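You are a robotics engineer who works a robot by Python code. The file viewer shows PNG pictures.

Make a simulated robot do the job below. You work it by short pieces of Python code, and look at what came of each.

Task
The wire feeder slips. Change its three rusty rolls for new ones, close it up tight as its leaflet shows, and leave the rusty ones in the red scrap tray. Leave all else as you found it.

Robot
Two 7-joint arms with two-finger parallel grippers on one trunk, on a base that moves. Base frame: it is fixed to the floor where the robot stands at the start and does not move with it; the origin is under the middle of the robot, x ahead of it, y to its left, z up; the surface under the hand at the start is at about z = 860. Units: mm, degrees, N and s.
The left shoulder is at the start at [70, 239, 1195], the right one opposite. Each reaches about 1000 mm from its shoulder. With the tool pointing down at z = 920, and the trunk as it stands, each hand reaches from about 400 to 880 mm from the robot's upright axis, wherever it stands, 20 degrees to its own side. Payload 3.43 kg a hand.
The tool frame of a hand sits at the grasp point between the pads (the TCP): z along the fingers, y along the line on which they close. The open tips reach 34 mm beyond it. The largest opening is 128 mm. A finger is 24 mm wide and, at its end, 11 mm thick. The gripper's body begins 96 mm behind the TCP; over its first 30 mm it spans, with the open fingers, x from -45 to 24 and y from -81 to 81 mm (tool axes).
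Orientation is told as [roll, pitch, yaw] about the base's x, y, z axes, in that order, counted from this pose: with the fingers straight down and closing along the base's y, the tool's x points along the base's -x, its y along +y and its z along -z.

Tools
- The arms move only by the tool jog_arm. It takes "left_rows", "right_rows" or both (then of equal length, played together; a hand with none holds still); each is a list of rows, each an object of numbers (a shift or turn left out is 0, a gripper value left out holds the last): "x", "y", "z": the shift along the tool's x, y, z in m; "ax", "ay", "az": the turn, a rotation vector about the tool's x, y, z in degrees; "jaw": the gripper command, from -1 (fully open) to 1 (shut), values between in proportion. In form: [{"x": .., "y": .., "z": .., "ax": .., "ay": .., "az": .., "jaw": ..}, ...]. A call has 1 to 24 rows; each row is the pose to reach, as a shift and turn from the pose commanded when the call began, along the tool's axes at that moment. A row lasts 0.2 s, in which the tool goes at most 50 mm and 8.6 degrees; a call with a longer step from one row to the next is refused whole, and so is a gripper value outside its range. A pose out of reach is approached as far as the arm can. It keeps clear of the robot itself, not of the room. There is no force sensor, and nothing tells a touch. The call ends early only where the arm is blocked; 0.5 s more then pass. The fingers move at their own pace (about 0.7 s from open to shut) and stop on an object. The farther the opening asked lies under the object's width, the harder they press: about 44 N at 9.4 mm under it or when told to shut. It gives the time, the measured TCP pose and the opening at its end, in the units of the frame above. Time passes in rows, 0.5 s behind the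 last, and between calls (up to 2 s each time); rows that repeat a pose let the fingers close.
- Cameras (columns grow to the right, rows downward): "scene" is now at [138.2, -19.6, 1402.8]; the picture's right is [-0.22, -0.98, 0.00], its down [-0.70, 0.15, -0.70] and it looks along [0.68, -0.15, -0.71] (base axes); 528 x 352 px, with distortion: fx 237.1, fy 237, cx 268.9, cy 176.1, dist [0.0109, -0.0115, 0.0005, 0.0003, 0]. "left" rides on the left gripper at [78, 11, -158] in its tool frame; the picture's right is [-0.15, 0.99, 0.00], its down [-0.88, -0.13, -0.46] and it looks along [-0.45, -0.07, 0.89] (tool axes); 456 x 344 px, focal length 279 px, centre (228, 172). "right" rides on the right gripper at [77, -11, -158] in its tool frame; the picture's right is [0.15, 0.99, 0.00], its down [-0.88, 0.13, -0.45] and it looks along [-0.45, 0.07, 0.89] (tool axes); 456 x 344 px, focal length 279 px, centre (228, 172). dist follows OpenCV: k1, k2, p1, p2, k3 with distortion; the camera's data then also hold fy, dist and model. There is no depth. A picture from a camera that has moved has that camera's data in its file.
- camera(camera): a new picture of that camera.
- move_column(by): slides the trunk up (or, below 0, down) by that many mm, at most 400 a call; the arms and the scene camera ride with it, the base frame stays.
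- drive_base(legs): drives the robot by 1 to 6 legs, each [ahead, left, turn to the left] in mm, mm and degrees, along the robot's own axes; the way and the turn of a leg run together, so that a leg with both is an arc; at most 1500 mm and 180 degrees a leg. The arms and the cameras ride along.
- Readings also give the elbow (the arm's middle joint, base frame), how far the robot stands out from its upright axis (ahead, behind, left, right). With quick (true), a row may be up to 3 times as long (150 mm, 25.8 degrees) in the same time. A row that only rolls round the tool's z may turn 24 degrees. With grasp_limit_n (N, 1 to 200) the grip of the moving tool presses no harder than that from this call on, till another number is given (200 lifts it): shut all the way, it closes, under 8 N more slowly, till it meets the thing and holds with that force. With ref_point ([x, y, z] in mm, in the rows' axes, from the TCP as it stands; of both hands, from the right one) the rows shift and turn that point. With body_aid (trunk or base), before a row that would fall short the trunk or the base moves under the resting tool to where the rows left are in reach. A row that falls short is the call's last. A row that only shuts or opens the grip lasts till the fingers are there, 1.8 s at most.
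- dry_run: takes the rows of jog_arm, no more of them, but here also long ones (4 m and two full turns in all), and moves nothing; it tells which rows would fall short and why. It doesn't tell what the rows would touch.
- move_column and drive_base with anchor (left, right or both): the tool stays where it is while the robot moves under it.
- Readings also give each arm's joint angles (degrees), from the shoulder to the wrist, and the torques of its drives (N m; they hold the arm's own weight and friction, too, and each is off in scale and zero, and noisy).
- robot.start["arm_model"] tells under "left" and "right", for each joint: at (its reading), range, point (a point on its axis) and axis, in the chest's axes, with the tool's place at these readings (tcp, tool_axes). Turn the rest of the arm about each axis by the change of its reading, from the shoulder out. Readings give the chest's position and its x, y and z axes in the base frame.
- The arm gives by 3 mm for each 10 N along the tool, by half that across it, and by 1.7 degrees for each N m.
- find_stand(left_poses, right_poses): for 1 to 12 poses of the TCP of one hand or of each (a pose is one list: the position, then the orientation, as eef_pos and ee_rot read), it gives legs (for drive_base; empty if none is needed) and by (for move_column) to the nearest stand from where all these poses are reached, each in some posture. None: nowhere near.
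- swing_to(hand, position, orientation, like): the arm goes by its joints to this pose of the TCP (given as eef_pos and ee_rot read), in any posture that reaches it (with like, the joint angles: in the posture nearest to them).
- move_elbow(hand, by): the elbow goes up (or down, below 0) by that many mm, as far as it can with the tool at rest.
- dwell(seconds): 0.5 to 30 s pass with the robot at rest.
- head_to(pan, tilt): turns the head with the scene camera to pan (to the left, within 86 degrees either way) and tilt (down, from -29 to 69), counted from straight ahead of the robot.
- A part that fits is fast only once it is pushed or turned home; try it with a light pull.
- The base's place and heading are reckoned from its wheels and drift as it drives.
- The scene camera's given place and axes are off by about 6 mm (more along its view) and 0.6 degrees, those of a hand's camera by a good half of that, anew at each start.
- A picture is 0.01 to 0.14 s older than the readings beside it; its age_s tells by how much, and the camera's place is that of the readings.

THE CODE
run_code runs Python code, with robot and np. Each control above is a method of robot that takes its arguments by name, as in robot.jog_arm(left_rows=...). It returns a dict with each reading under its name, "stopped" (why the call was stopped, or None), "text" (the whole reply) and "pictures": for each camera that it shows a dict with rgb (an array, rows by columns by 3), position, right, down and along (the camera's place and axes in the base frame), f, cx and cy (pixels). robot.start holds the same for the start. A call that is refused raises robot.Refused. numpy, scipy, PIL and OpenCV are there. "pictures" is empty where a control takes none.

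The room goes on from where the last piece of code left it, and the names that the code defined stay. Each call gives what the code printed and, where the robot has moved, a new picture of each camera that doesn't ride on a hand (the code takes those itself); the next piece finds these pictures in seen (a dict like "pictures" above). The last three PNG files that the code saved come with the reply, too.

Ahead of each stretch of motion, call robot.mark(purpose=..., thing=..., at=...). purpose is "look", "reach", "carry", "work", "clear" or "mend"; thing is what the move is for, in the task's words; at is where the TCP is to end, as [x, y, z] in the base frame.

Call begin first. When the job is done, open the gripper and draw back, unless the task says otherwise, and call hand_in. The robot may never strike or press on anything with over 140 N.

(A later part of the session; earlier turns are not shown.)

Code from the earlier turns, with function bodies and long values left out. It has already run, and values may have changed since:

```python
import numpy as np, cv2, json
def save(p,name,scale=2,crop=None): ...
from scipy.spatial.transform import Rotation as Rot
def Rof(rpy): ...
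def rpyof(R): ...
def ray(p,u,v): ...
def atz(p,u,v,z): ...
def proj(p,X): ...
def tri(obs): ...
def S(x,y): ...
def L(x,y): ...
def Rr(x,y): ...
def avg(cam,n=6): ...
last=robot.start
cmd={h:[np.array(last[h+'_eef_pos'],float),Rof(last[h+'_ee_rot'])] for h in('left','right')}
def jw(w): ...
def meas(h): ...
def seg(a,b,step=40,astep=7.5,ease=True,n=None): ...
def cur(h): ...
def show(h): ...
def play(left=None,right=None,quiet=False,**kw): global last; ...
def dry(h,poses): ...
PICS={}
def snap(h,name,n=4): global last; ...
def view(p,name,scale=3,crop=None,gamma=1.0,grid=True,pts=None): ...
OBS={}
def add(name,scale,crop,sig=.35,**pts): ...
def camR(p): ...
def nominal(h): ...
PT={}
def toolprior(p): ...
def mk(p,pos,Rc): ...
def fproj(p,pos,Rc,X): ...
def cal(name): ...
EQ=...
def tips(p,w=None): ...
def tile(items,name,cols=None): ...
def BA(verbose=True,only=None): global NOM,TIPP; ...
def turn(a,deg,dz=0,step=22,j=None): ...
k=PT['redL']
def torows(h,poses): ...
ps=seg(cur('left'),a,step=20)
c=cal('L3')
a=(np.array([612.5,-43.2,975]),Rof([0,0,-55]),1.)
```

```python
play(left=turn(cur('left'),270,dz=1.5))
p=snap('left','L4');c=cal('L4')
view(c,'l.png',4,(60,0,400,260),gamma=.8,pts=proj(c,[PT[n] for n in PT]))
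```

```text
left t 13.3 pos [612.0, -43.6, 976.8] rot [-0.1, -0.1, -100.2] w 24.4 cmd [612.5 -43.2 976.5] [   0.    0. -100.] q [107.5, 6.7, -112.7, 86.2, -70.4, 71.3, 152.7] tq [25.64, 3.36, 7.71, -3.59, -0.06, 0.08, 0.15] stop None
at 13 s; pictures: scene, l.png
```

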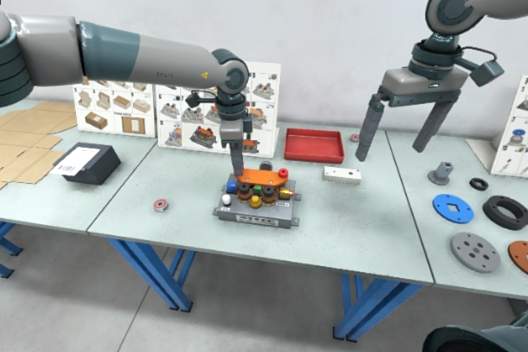

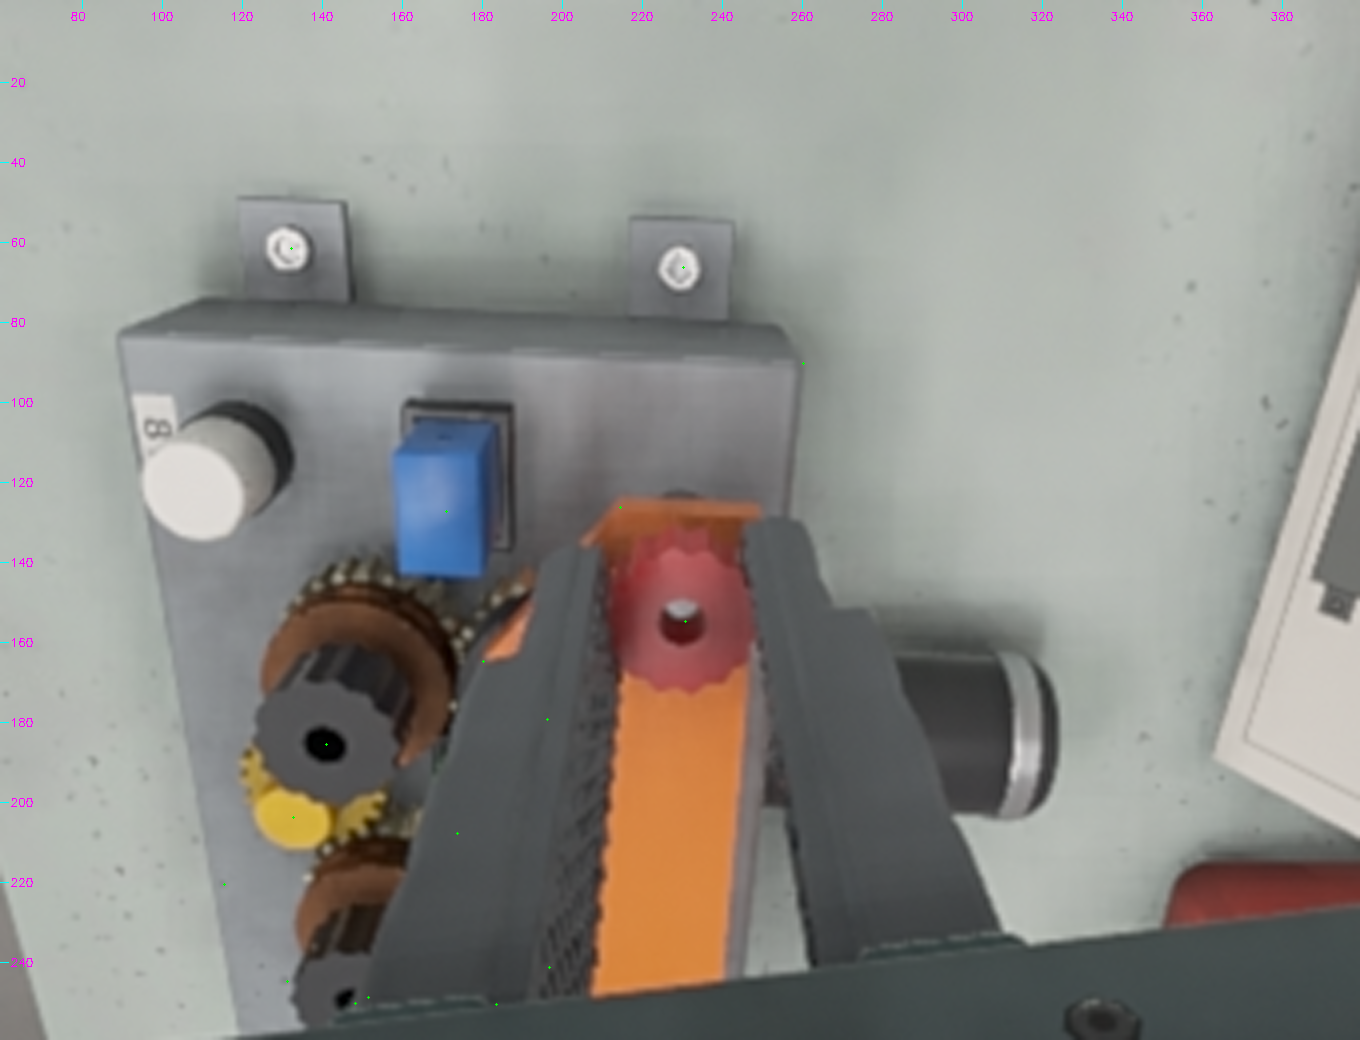

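```python
add('L4',4,(60,0),blkL=(325,745),fBL=(679,268),fFL=(288,248),yel=(293,818))
add('L4',4,(60,0),sig=.7,blu=(441,514),bBL=(800,361))
p,R,j=cur('left')
play(left=[(p+[0,0,2],R,j),(p+[0,0,4],R,j)])
p=snap('left','g2');c=cal('g2')
tile([(cal('L4'),6,(120,50,270,200),.8,proj(cal('L4'),[PT[n] for n in PT])),(c,6,(120,50,270,200),.8,proj(c,[PT[n] for n in PT]))],'a.png')
print(cal('L4')['tcp'],c['tcp'])
```

```text
left t 13.8 pos [611.9, -43.6, 976.8] rot [0.0, -0.1, -100.2] w 24.4 cmd [612.5 -43.2 980.5] [   0.    0. -100.] q [107.6, 6.8, -112.7, 86.5, -70.5, 71.2, 153.0] tq [30.56, 5.65, 10.37, -4.61, -0.39, 0.04, 0.05] stop None
[612.34117194 -42.20724054 977.01051632] [612.27652785 -42.20777605 976.98953863]
at 14 s; pictures: scene, a.png
```

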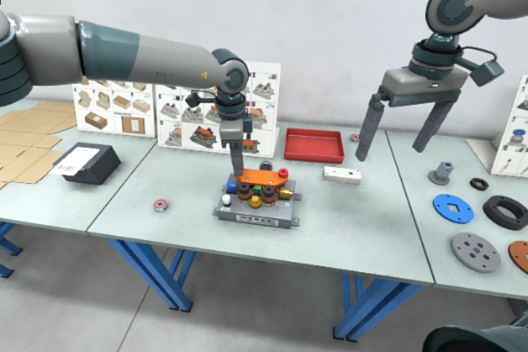

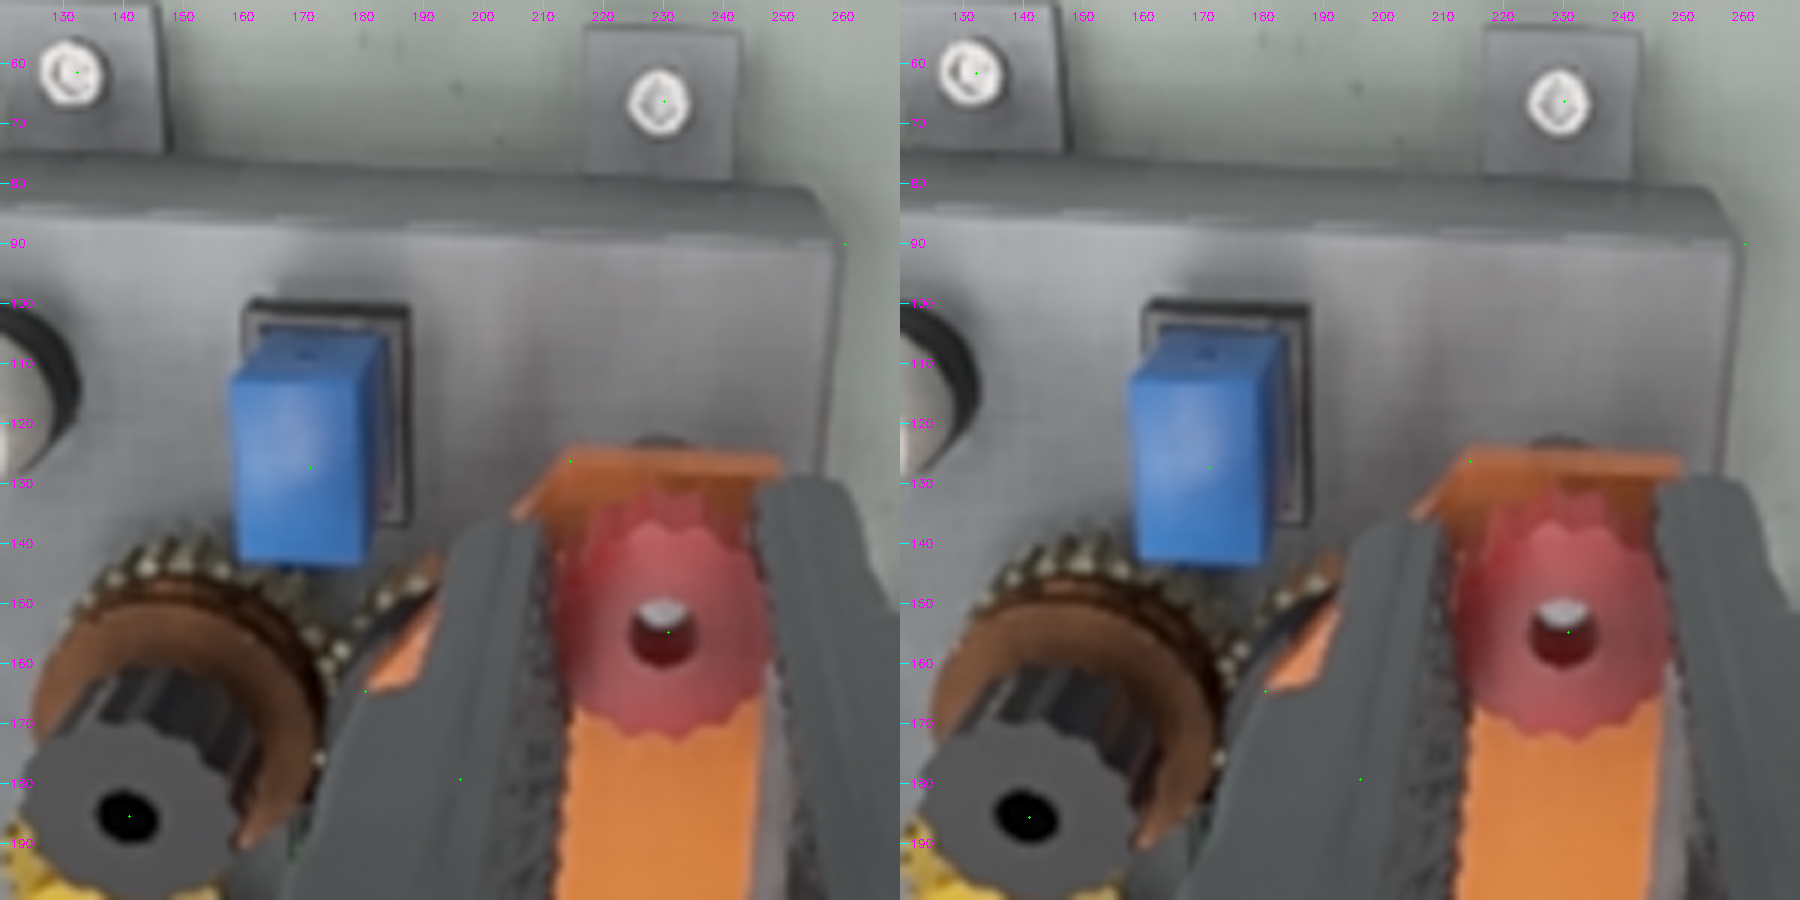

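```python
def Yaw(y): return Rof([0,0,y])
def regrip(h,pos,deg,w=38):
    p,R,j=cur(h);a=(np.array(pos,float),R,jw(w))
    ps=[(np.array(pos,float),R,j),a] if np.linalg.norm(p-pos)>2 else [a]
    ps+=turn(a,deg,step=23.5)
    return ps
base=np.array([612.5,-43.2,976.])
play(left=regrip('left',base,-315))
snap('left','L5',3)
p,R,j=cur('left')
ps=[(p,R,1.)]*2+[(p+[0,0,1.5],R,1.)]
ps+=turn((p+[0,0,3],R,1.),315,dz=1.5,step=23.5)
play(left=ps)
snap('left','g3');c=cal('g3')
tile([(cal('L5'),6,(120,50,270,200),.8,proj(cal('L5'),[PT[n] for n in PT])),(c,6,(120,50,270,200),.8,proj(c,[PT[n] for n in PT]))],'a.png')
print(cal('L5')['tcp'],c['tcp'])
```

```text
left t 17.9 pos [612.4, -43.5, 976.4] rot [0.1, -0.2, -55.1] w 38.4 cmd [612.5 -43.2 976. ] [  0.   0. -55.] q [95.1, 9.6, -94.4, 86.3, -85.2, 86.5, -158.7] tq [26.34, 1.97, 9.04, -0.95, 0.02, 0.06, 0.0] stop None
left t 22.3 pos [611.9, -42.2, 978.5] rot [-0.1, -0.2, -99.7] w 24.4 cmd [612.5 -43.2 980.5] [   0.    0. -100.] q [107.7, 6.7, -112.6, 86.3, -70.2, 71.5, 153.1] tq [32.51, 4.5, 10.9, -5.1, -0.49, -0.18, 0.08] stop None
[612.90548287 -41.82727992 976.91881583] [612.09211745 -41.87906234 979.27067744]
at 22 s; pictures: scene, a.png
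```

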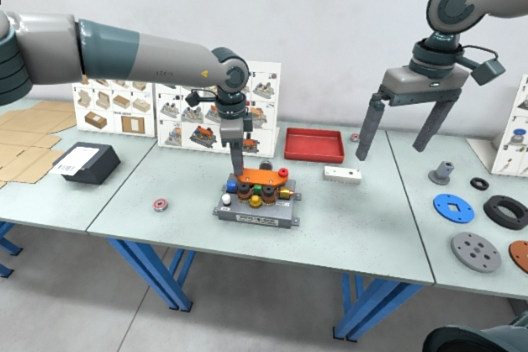

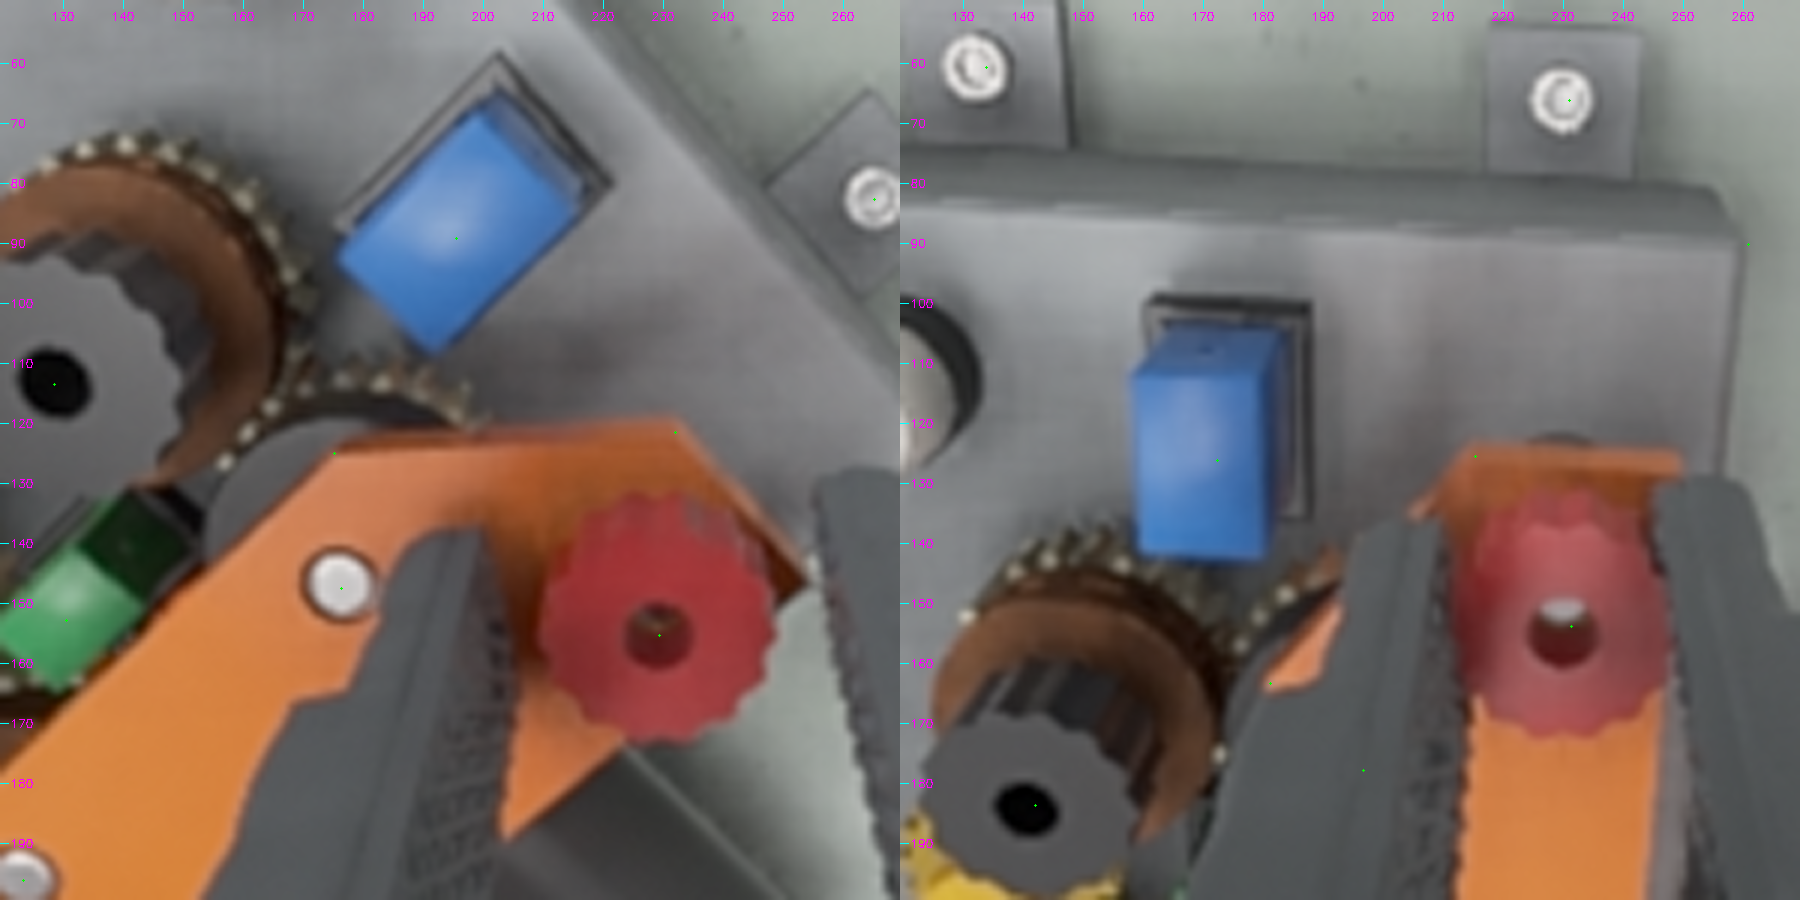

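```python
def unstroke(h,base,deg=315,pull=3,rise=1.2,w=38,name=None):
    play(**{h:regrip(h,base,-deg,w)},quiet=True)
    t0=np.array(last[h+'_joint torques']);z0=last[h+'_eef_pos'][2]
    p,R,j=cur(h)
    ps=[(p,R,1.)]*2+[(p+[0,0,pull/2],R,1.)]
    ps+=turn((p+[0,0,pull],R,1.),deg,dz=rise,step=23.5)
    play(**{h:ps})
    print('dz',round(last[h+'_eef_pos'][2]-z0,1),'dtq',(np.array(last[h+'_joint torques'])-t0).round(1))
unstroke('left',base+[0,0,1.3],pull=4)
snap('left','g4');c=cal('g4')
tile([(cal('g3'),6,(120,50,270,200),.8,proj(cal('g3'),[PT[n] for n in PT])),(c,6,(120,50,270,200),.8,proj(c,[PT[n] for n in PT]))],'a.png')
print(c['tcp'])
```

```text
Traceback (most recent call last):
  File "code20", line 10, in <module>
    unstroke('left',base+[0,0,1.3],pull=4)
    ~~~~~~~~^^^^^^^^^^^^^^^^^^^^^^^^^^^^^^
  File "code20", line 8, in unstroke
    play(**{h:ps})
    ~~~~^^^^^^^^^^
  File "code3", line 35, in play
    last=robot.jog_arm(**{h+'_rows':torows(h,P[h][i:i+24]) for h in P},**kw)
Refused: row 4 steps farther than a row can; nothing moved
at 26 s; pictures: scene
```

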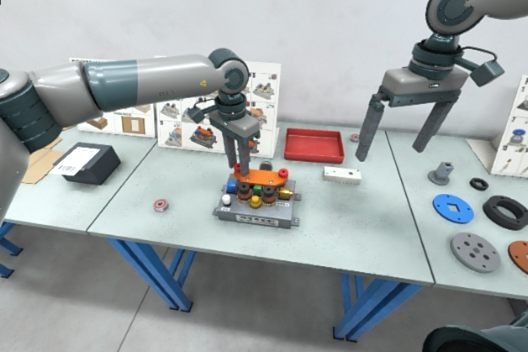

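```python
def gripturn(h,deg=315,pull=4,rise=1.2):
    t0=np.array(last[h+'_joint torques']);z0=last[h+'_eef_pos'][2]
    p,R,j=cur(h)
    ps=[(p,R,1.)]*2
    T=turn((p,R,1.),deg,dz=rise,step=23.5)
    ps+=[(q+[0,0,min(abs(pull),.8*(i+1))*np.sign(pull)],Rq,1.) for i,(q,Rq,_) in enumerate(T)]
    play(**{h:ps})
    print('dz',round(last[h+'_eef_pos'][2]-z0,1),'dtq',(np.array(last[h+'_joint torques'])-t0).round(1))
def unstroke(h,base,deg=315,pull=4,rise=1.2,w=38):
    play(**{h:regrip(h,base,-deg,w)},quiet=True)
    gripturn(h,deg,pull,rise)
gripturn('left')
snap('left','g4');c=cal('g4')
tile([(cal('g3'),6,(120,50,270,200),.8,proj(cal('g3'),[PT[n] for n in PT])),(c,6,(120,50,270,200),.8,proj(c,[PT[n] for n in PT]))],'a.png')
print(c['tcp'])
```

```text
left t 30.6 pos [611.7, -42.6, 979.2] rot [0.0, -0.2, -100.1] w 24.4 cmd [612.5 -43.2 982.5] [   0.    0. -100.] q [107.9, 6.8, -112.6, 86.4, -70.1, 71.5, 152.9] tq [33.0, 5.24, 12.26, -5.76, -0.5, 0.11, 0.02] stop None
dz 0.4 dtq [ 6.7  4.2  3.1 -5.1 -0.5  0.2  0. ]
[612.36925167 -41.65291037 979.79348311]
at 31 s; pictures: scene, a.png
```

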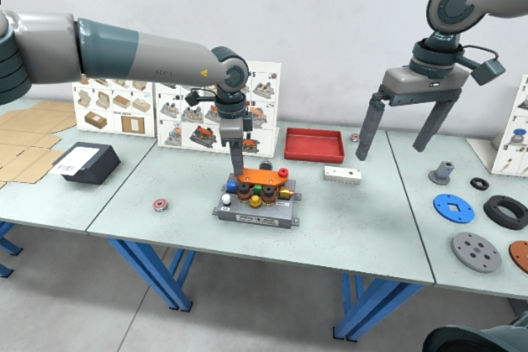

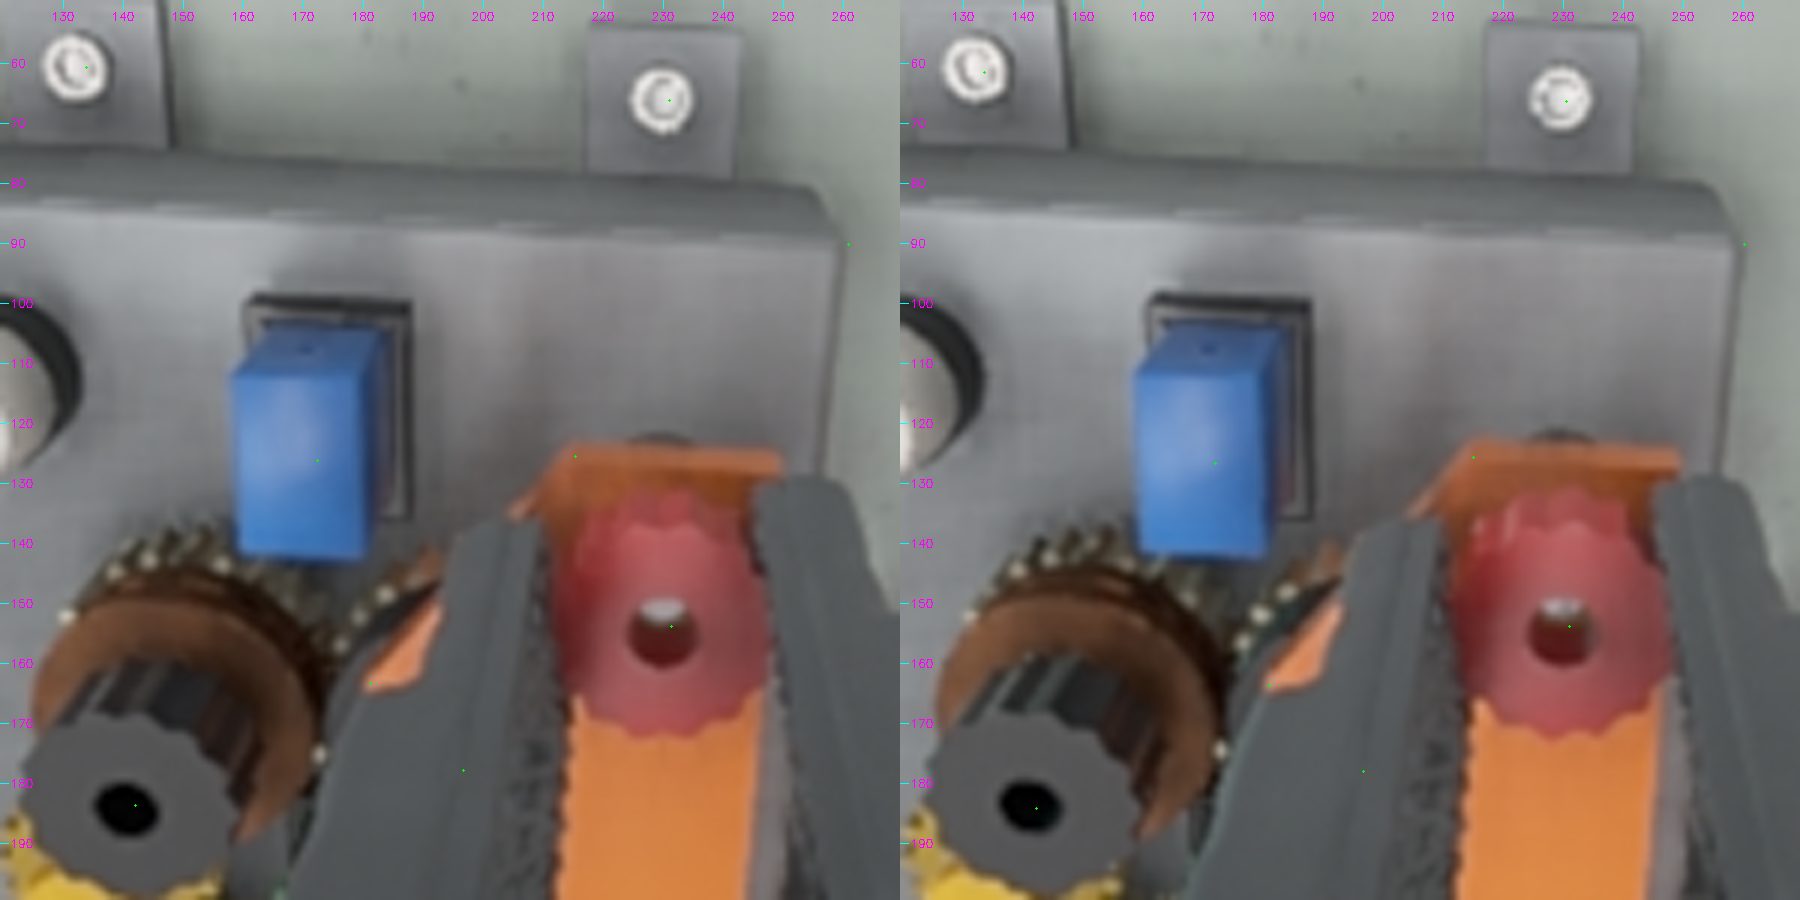

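```python
def isfree(h,off=1.7,tol=2.0): 
    p=robot.camera(camera=h)['pictures'][h];p=dict(p,cam=h,tcp=np.array(last[h+'_eef_pos']),R=Rof(last[h+'_ee_rot']))
    z=toolprior(p)[0][2];lag=cmd[h][0][2]+off-z;print('z',z.round(1),'lag',lag.round(1));return lag<tol
total=945
for i in range(2):
    play(left=regrip('left',base+[0,0,total/360*1.1-.6],-321 if i==0 else -329),quiet=True)
    gripturn('left',329);total+=329
    print('total',total)
    if isfree('left'):break
snap('left','g5');c=cal('g5')
tile([(cal('g4'),6,(120,50,270,200),.8,None),(c,6,(120,50,270,200),.8,proj(c,[PT[n] for n in PT]))],'a.png')
```

```text
left t 38.8 pos [612.6, -43.0, 981.3] rot [-0.1, -0.1, -92.1] w 24.6 cmd [612.5 -43.2 983.5] [  0.   0. -92.] q [108.7, 6.3, -113.6, 86.2, -68.9, 70.8, 160.2] tq [32.88, 4.4, 11.03, -5.13, -0.36, -0.09, 0.04] stop None
dz 2.0 dtq [ 7.4  2.   1.3 -4.4 -0.4  0.   0. ]
total 1274
z 980.8 lag 4.4
left t 47.2 pos [613.2, -43.1, 986.1] rot [-0.1, 0.3, -92.0] w 26.1 cmd [612.5 -43.2 984.5] [  0.   0. -92.] q [108.9, 6.1, -113.7, 85.6, -68.6, 71.3, 160.1] tq [25.73, 2.67, 7.75, -3.62, 0.09, 0.01, 0.04] stop None
dz 4.6 dtq [-0.3  0.9 -1.2 -2.7 -0.1 -0.   0. ]
total 1603
z 986.1 lag 0.1
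at 47 s; pictures: scene, a.png
```

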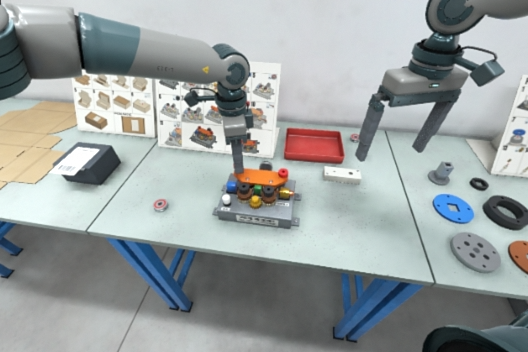

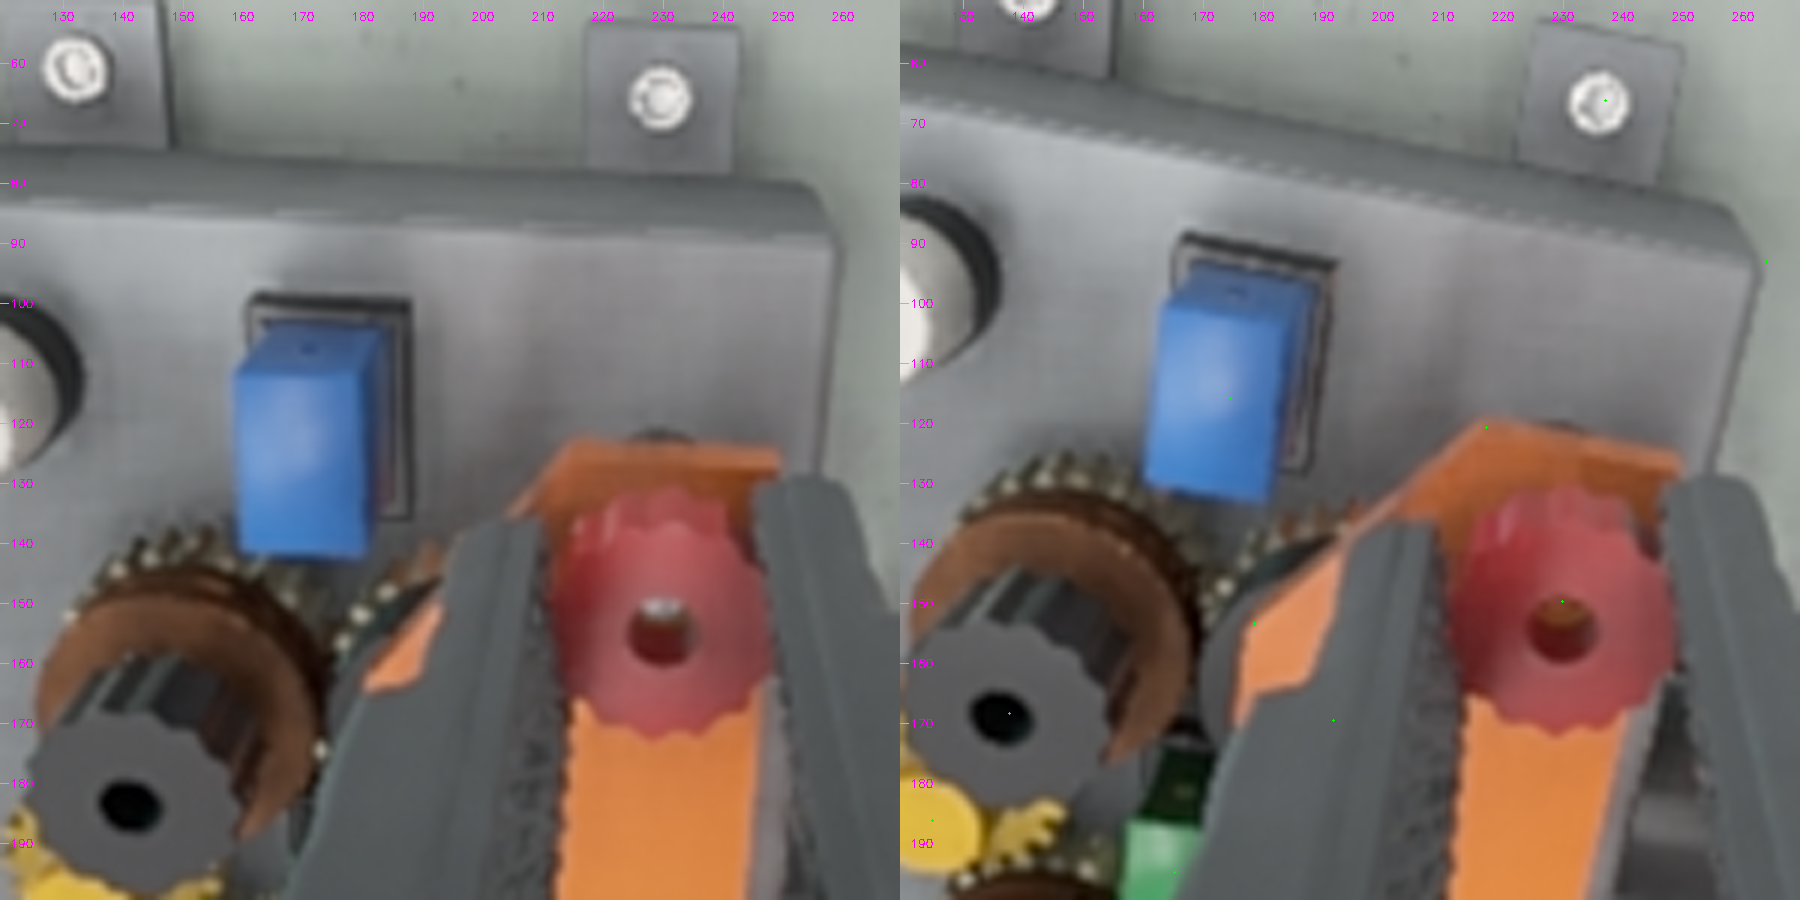

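```python
from scipy import ndimage as ndi
def specks(p,thr=9):
    im=p['rgb'].astype(np.float32);g=im.mean(2)
    bg=cv2.medianBlur(np.clip(g,0,255).astype(np.uint8),9).astype(np.float32)
    bgc=cv2.blur(im,(9,9))
    tab=(bgc[...,1]>bgc[...,0]+2.5)&(bgc[...,1]>bgc[...,2]-1)&(bg>115)&(np.abs(bgc[...,1]-bgc[...,0])<22)
    mn=ndi.minimum_filter(bg,11);mx=ndi.maximum_filter(bg,11)
    tab=ndi.binary_erosion(tab,iterations=3)&(mx-mn<18)
    d=cv2.GaussianBlur(bg-g,(0,0),.7)
    pk=(d==ndi.maximum_filter(d,5))&(d>thr)&tab
    out=[]
    for v,u in zip(*np.nonzero(pk)):
        if v<3 or u<3 or v>=g.shape[0]-3 or u>=g.shape[1]-3:continue
        w=np.clip(d[v-2:v+3,u-2:u+3]-d[v,u]*.35,0,None);yy,xx=np.mgrid[-2:3,-2:3]
        out.append((u+(w*xx).sum()/w.sum(),v+(w*yy).sum()/w.sum(),d[v,u]))
    return np.array(out).reshape(-1,3)
SP={}
def matchspecks(views,z,tol=1.6,maxn=60,thr=7):
    for key in [k for k in OBS if k[1].startswith('_s')]:del OBS[key]
    for key in [k for k in PT if k.startswith('_s')]:del PT[key]
    EQ[:]=[e for e in EQ if not e[0].startswith('_s')]
    cl=[]
    for v in views:
        if v not in SP:SP[v]=specks(PICS[v],thr)
        c=cal(v)
        for u,vv,s in SP[v]:
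            X=atz(c,u,vv,z)
            if np.linalg.norm(X-c['position'])>560:continue
            best=min(cl,key=lambda q:np.linalg.norm(q['X']-X)) if cl else None
            if best is not None and np.linalg.norm(best['X']-X)<tol and v not in best['o']:
                best['o'][v]=(u,vv);best['s']+=s;n=len(best['o']);best['X']=(best['X']*(n-1)+X)/n
            else:cl.append(dict(X=X,o={v:(u,vv)},s=s))
    cl=[q for q in cl if len(q['o'])>=2];cl.sort(key=lambda q:-q['s'])
    keep=[];per={v:0 for v in views}
    for q in cl:
        if min(per[v] for v in q['o'])<maxn:
            keep.append(q)
            for v in q['o']:per[v]+=1
    for i,q in enumerate(keep):
        PT['_s%d'%i]=q['X']
        for v,(u,vv) in q['o'].items():OBS[(v,'_s%d'%i)]=(u,vv,.35)
        if i:EQ.append(('_s0','_s%d'%i))
    return len(cl),per
V=['L0','L2','L3','L4','g5','R0']
for z in(856,858,860,862,864,866):print(z,matchspecks(V,z))
```

```text
856 (81, {'L0': 7, 'L2': 45, 'L3': 57, 'L4': 34, 'g5': 26, 'R0': 1})
858 (88, {'L0': 15, 'L2': 50, 'L3': 64, 'L4': 33, 'g5': 33, 'R0': 1})
860 (136, {'L0': 18, 'L2': 69, 'L3': 64, 'L4': 36, 'g5': 35, 'R0': 60})
862 (91, {'L0': 18, 'L2': 51, 'L3': 67, 'L4': 31, 'g5': 42, 'R0': 2})
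864 (84, {'L0': 15, 'L2': 48, 'L3': 65, 'L4': 29, 'g5': 41, 'R0': 0})
866 (73, {'L0': 2, 'L2': 39, 'L3': 56, 'L4': 27, 'g5': 40, 'R0': 4})
at 47 s; pictures: none, as the robot has not moved
```

```python
import time
add('g5',6,(120,50),blkL=(1001-900,718),fBL=(1598-900,103),yel=(932-900,820))
del OBS[('g5','yel')]
print(matchspecks(V,860.3,maxn=16))
t=time.time();BA(only=['redL','redR','blkL','blkR','pFL','axL','axR','fBL','grn','blu','yel','newL','h1']);print(PT['_s0'],time.time()-t)
```

```text
(139, {'L0': 16, 'L2': 24, 'L3': 29, 'L4': 16, 'g5': 16, 'R0': 21})
left mount d [-0.78 -1.84 -0.75 -0.01 -0.11  0.23] sd [0.48 0.36 1.31 0.08 0.09 0.08]
right mount d [2.86 0.42 2.4  0.02 0.28 0.13] sd [0.65 0.59 1.34 0.14 0.14 0.09]
scene mount d [ 0.71  2.21 -6.36 -0.28  0.22 -0.25] sd [2.61 3.22 2.52 0.3  0.24 0.25]
tip [-0.54 -0.46  0.78] res [ 0.  -0.1  0.5 -0.3 -0.5  0.1 -0.7  0.6  0.5  0.1 -0.   0.2 -0.4 -0.8
 -0.4 -0.3  0.4  1. ]
axL [577.2 -61.  940.7] [0.3 0.4 1.4] 5
axR [ 553.9 -120.5  940.7] [0.4 0.4 1.4] 5
blkL [540.2 -46.2 954.5] [0.3 0.4 1.4] 7
blkR [ 516.8 -105.7  954.5] [0.4 0.4 1.4] 5
blu [573.1 -17.1 933.2] [0.4 0.6 2.1] 4
fBL [627.7   2.7 869. ] [0.4 0.4 1.5] 5
grn [547.  -83.1 935.9] [0.5 0.6 1.6] 4
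h1 [ 584.4 -383.   886. ] [0.8 0.8 1.5] 3
newL [599.5 187.9 870. ] [1.4 1.1 4.5] 2
pFL [570.1 -45.4 939.9] [0.4 0.5 1.5] 4
redL [612.4 -42.6 957.9] [0.4 0.4 1.4] 5
redR [ 567.1 -157.7  957.9] [0.4 0.6 1.4] 3
yel [513.5 -70.  932.5] [0.4 0.4 1.4] 5
  L0 n 34 rms 0.41 worst pL 2.1 d [-0.21 -0.2   0.52  0.05  0.08 -0.03] tcp-cmd 
  L2 n 44 rms 0.22 worst blu 0.6 d [-0.1  -0.29  0.17  0.02 -0.02  0.01] tcp-cmd (array([0.2, 0.1, 1.7]), array([-0.07, -0.11, -0.11]))
  L3 n 42 rms 0.19 worst blu 0.7 d [-0.17  0.14 -0.43  0.01  0.02  0.01] tcp-cmd (array([0.4, 0.3, 1.5]), array([-0.06, -0.19, -0.09]))
  L4 n 22 rms 0.17 worst _s19 0.3 d [ 0.2  -0.03  0.45 -0.03 -0.07  0.  ] tcp-cmd (array([-0.2,  0.6,  0.8]), array([ 0.01, -0.16, -0.18]))
  R0 n 36 rms 0.22 worst pFL 0.7 d [-0.18  0.4  -0.25 -0.02 -0.   -0.03] tcp-cmd (array([-1. ,  0.1,  0.1]), array([-0.02,  0.1 ,  0.04]))
  S1 n 10 rms 0.16 worst fFR 0.2 d [-0.12 -0.   -0.01 -0.02  0.01 -0.02] tcp-cmd 
  g5 n 18 rms 0.09 worst _s13 0.2 d [ 0.57 -0.01 -0.44 -0.04 -0.01 -0.  ] tcp-cmd (array([0.8, 0.2, 1.1]), array([-0.08,  0.26,  0.01]))
[703.60709541  67.49558673 860.55720056] 8.983351707458496
at 47 s; pictures: none, as the robot has not moved
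```

```python
def path(a,vias,b,r=30,vmax=45,amax=8.2,v0=8,v1=6,acc=14,rot=(0,1),jaw=(0,1),n=None):
    """a,b=(pos,yaw or R,jaw); rounded polyline; yaw as number = unwrapped turn about z from a"""
    P=[np.array(a[0],float)]+[np.array(v,float) for v in vias]+[np.array(b[0],float)]
    pts=[P[0]]
    for i in range(1,len(P)-1):
        d0=P[i-1]-P[i];d1=P[i+1]-P[i];l0_,l1_=np.linalg.norm(d0),np.linalg.norm(d1)
        ri=r[i-1] if hasattr(r,'__len__') else r
        A=P[i]+d0/l0_*min(ri,l0_*(.5 if i>1 else .9));B=P[i]+d1/l1_*min(ri,l1_*(.5 if i<len(P)-2 else .9))
        for t in np.linspace(0,1,12):pts.append((1-t)**2*A+2*t*(1-t)*P[i]+t*t*B)
    pts.append(P[-1]);pts=np.array(pts);s=np.r_[0,np.cumsum(np.linalg.norm(np.diff(pts,axis=0),axis=1))];Ls=s[-1]
    Ra=a[1];rv=np.array([0,0,np.radians(b[1])]) if np.isscalar(b[1]) else Rot.from_matrix(b[1]@Ra.T).as_rotvec()
    ang=np.degrees(np.linalg.norm(rv))
    def prof(n):
        i=np.arange(n);return np.minimum(np.minimum(v0+acc*i,v1+acc*(n-1-i)),vmax).astype(float)
    m=1
    while prof(m).sum()<Ls or ang/max(1e-6,np.floor(m*(rot[1]-rot[0])+1e-9))>amax:m+=1
    m=max(m,n or 0)
    w=prof(m);ss=np.cumsum(w)/w.sum()*Ls;out=[]
    for i,q in enumerate(ss):
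        f=(i+1)/m;fr=np.clip((f-rot[0])/(rot[1]-rot[0]),0,1);fj=np.clip((f-jaw[0])/(jaw[1]-jaw[0]),0,1)
        out.append((np.array([np.interp(q,s,pts[:,k]) for k in range(3)]),Rot.from_rotvec(rv*fr).as_matrix()@Ra,a[2]+(b[2]-a[2])*fj))
    return out
SPOT={'redL':np.array([680.,100.])}
robot.mark(purpose='carry',thing='left red knob',at=[680,100,897])
a=cur('left')
pl=path(a,[a[0]+[0,0,30],[680,100,1010]],([680,100,895.5],0,1.),r=(18,60),v0=6,v1=4)
kr=PT['redR']
pr=path(cur('right'),[],([kr[0]+1,kr[1],1035],-140,jw(50)))
print(len(pl),len(pr));dry('left',pl);dry('right',pr)
```

```text
10 18
every row is in reach
right hand would fall short: row 16, 17, 18 (row 16: the arm would meet the other arm; short by 11.0 mm and 7.0 degrees; the last pose is in reach with the trunk moved by -50.0 mm; with body_aid the robot looks for a place from which the rows are in reach)
at 47 s; pictures: scene
```

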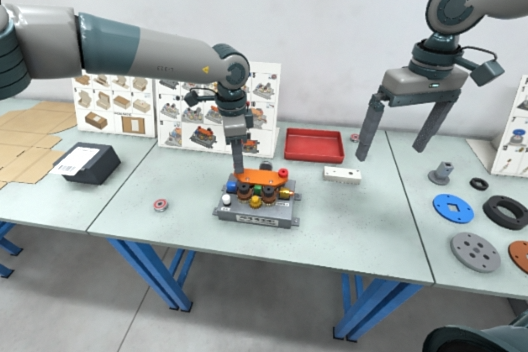

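```python
def dry2(pl,pr):
    n=max(len(pl),len(pr));pl=pl+[pl[-1]]*(n-len(pl));pr=pr+[pr[-1]]*(n-len(pr))
    t=robot.dry_run(left_rows=torows('left',pl[:24]),right_rows=torows('right',pr[:24]))['text'];print(t);return 'every row is in reach' in t
pl=path(a,[a[0]+[0,0,30],[680,100,1010]],([680,100,895.5],0,1.),r=(18,60),v0=6,v1=4,n=14)
if dry2(pl,pr):
    play(left=pl,right=pr)
    snap('left','g6');c=cal('g6');print(c['tcp'])
    snap('right','R1');c=cal('R1');view(c,'r.png',3,gamma=.8,pts=proj(c,[PT[n] for n in PT if n[0]!='_']))
    view(cal('g6'),'l.png',6,(160,80,300,220),gamma=.8)
```

```text
every row is in reach
left t 52.1 pos [680.9, 102.2, 897.3] rot [0.2, 0.0, -92.1] w 26.1 cmd [680.  100.  895.5] [  0.   0. -92.] q [101.1, 18.7, -118.7, 82.1, -75.5, 66.9, 145.9] tq [27.4, 0.84, 8.35, -1.96, 0.0, -0.11, 0.05] stop None
right t 52.1 pos [565.4, -158.0, 1036.2] rot [0.0, 0.2, -139.9] w 49.8 cmd [ 568.1 -157.7 1035. ] [ 1.0e-01  0.0e+00 -1.4e+02] q [-63.9, 146.3, 66.5, 109.2, -72.2, 75.5, 28.8] tq [25.09, 3.34, 7.44, -2.89, -0.1, -0.16, 0.03] stop None
[680.34640792 101.55751951 897.24162006]
at 52 s; pictures: scene, r.png, l.png
```

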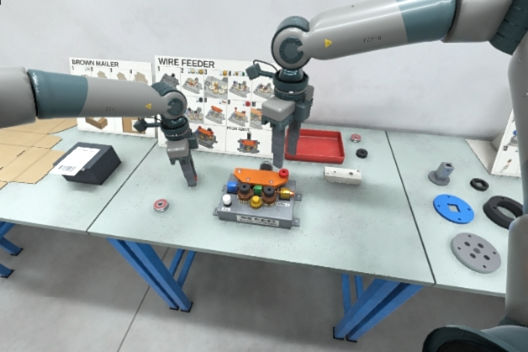

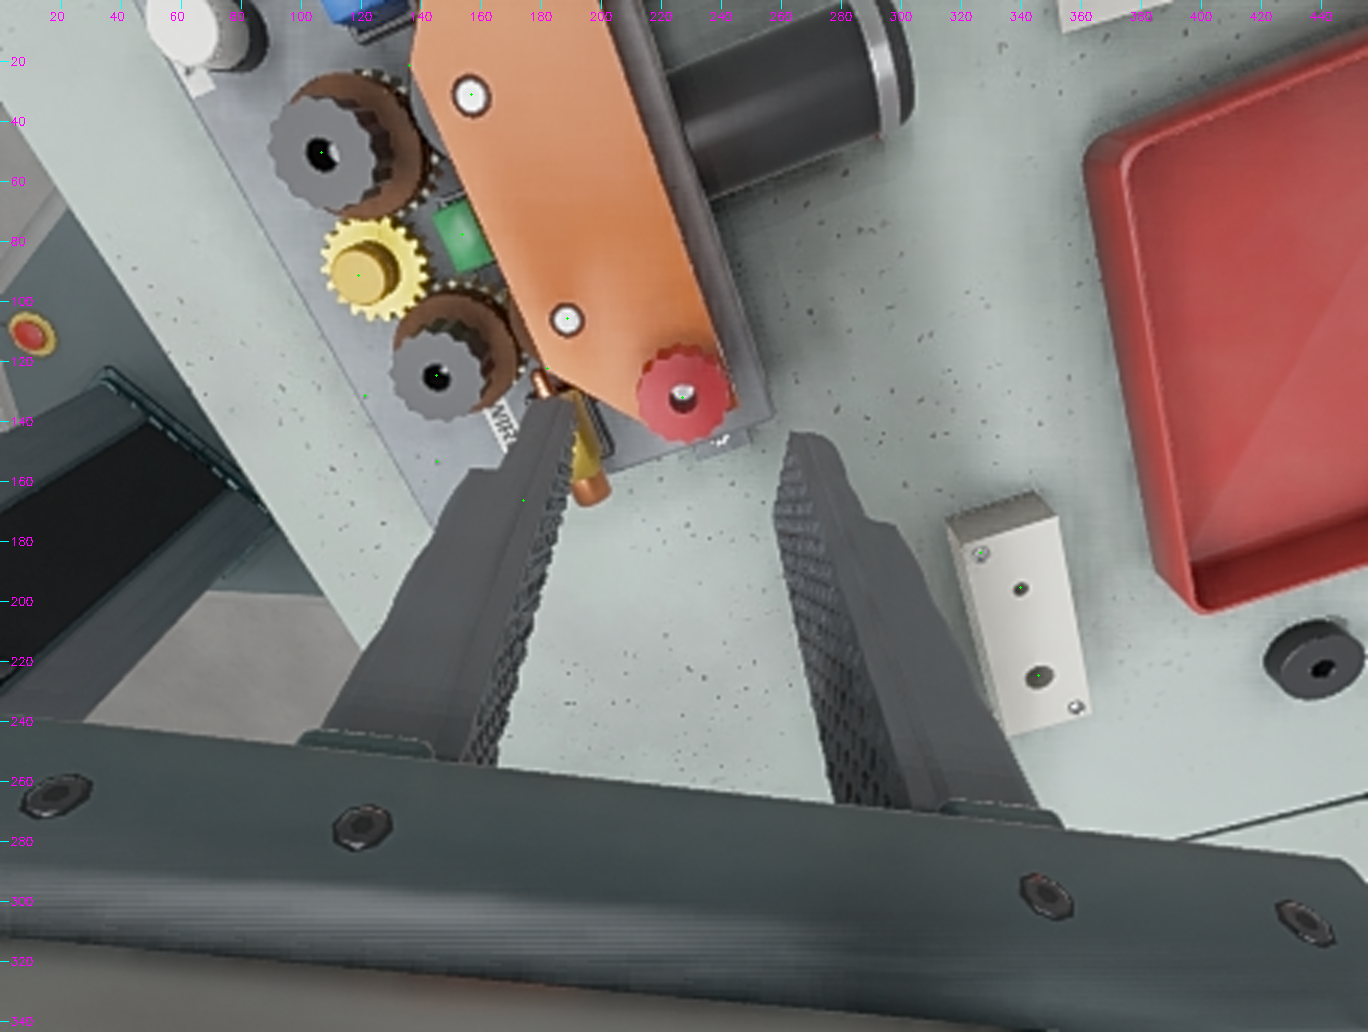

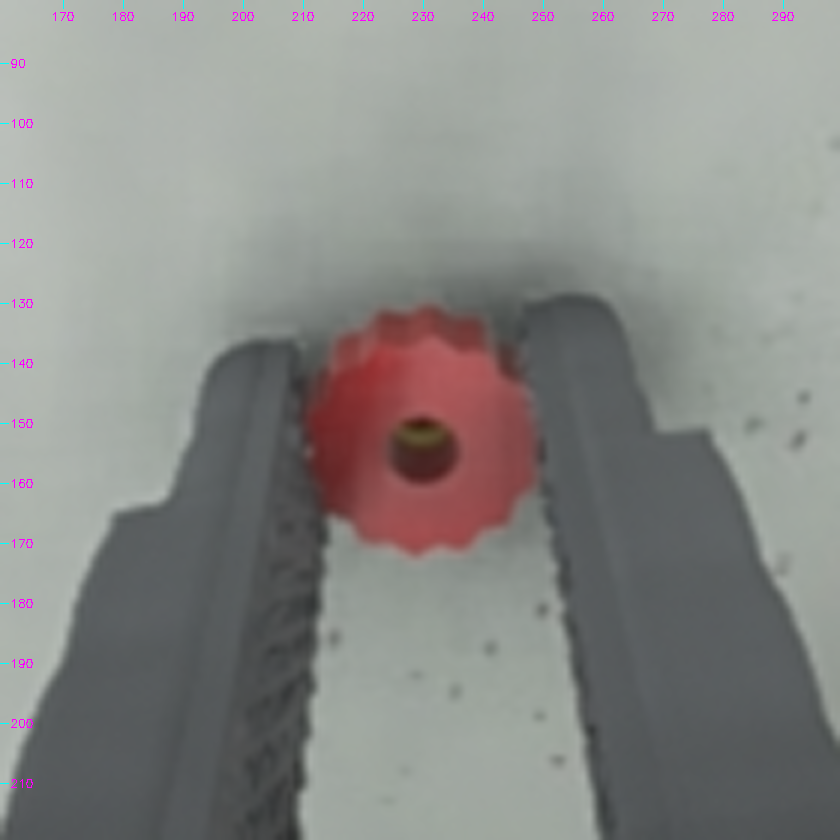

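```python
view(cal('R1'),'a.png',7,(80,10,260,175),gamma=.8)
```

```text
at 52 s; pictures: a.png
```

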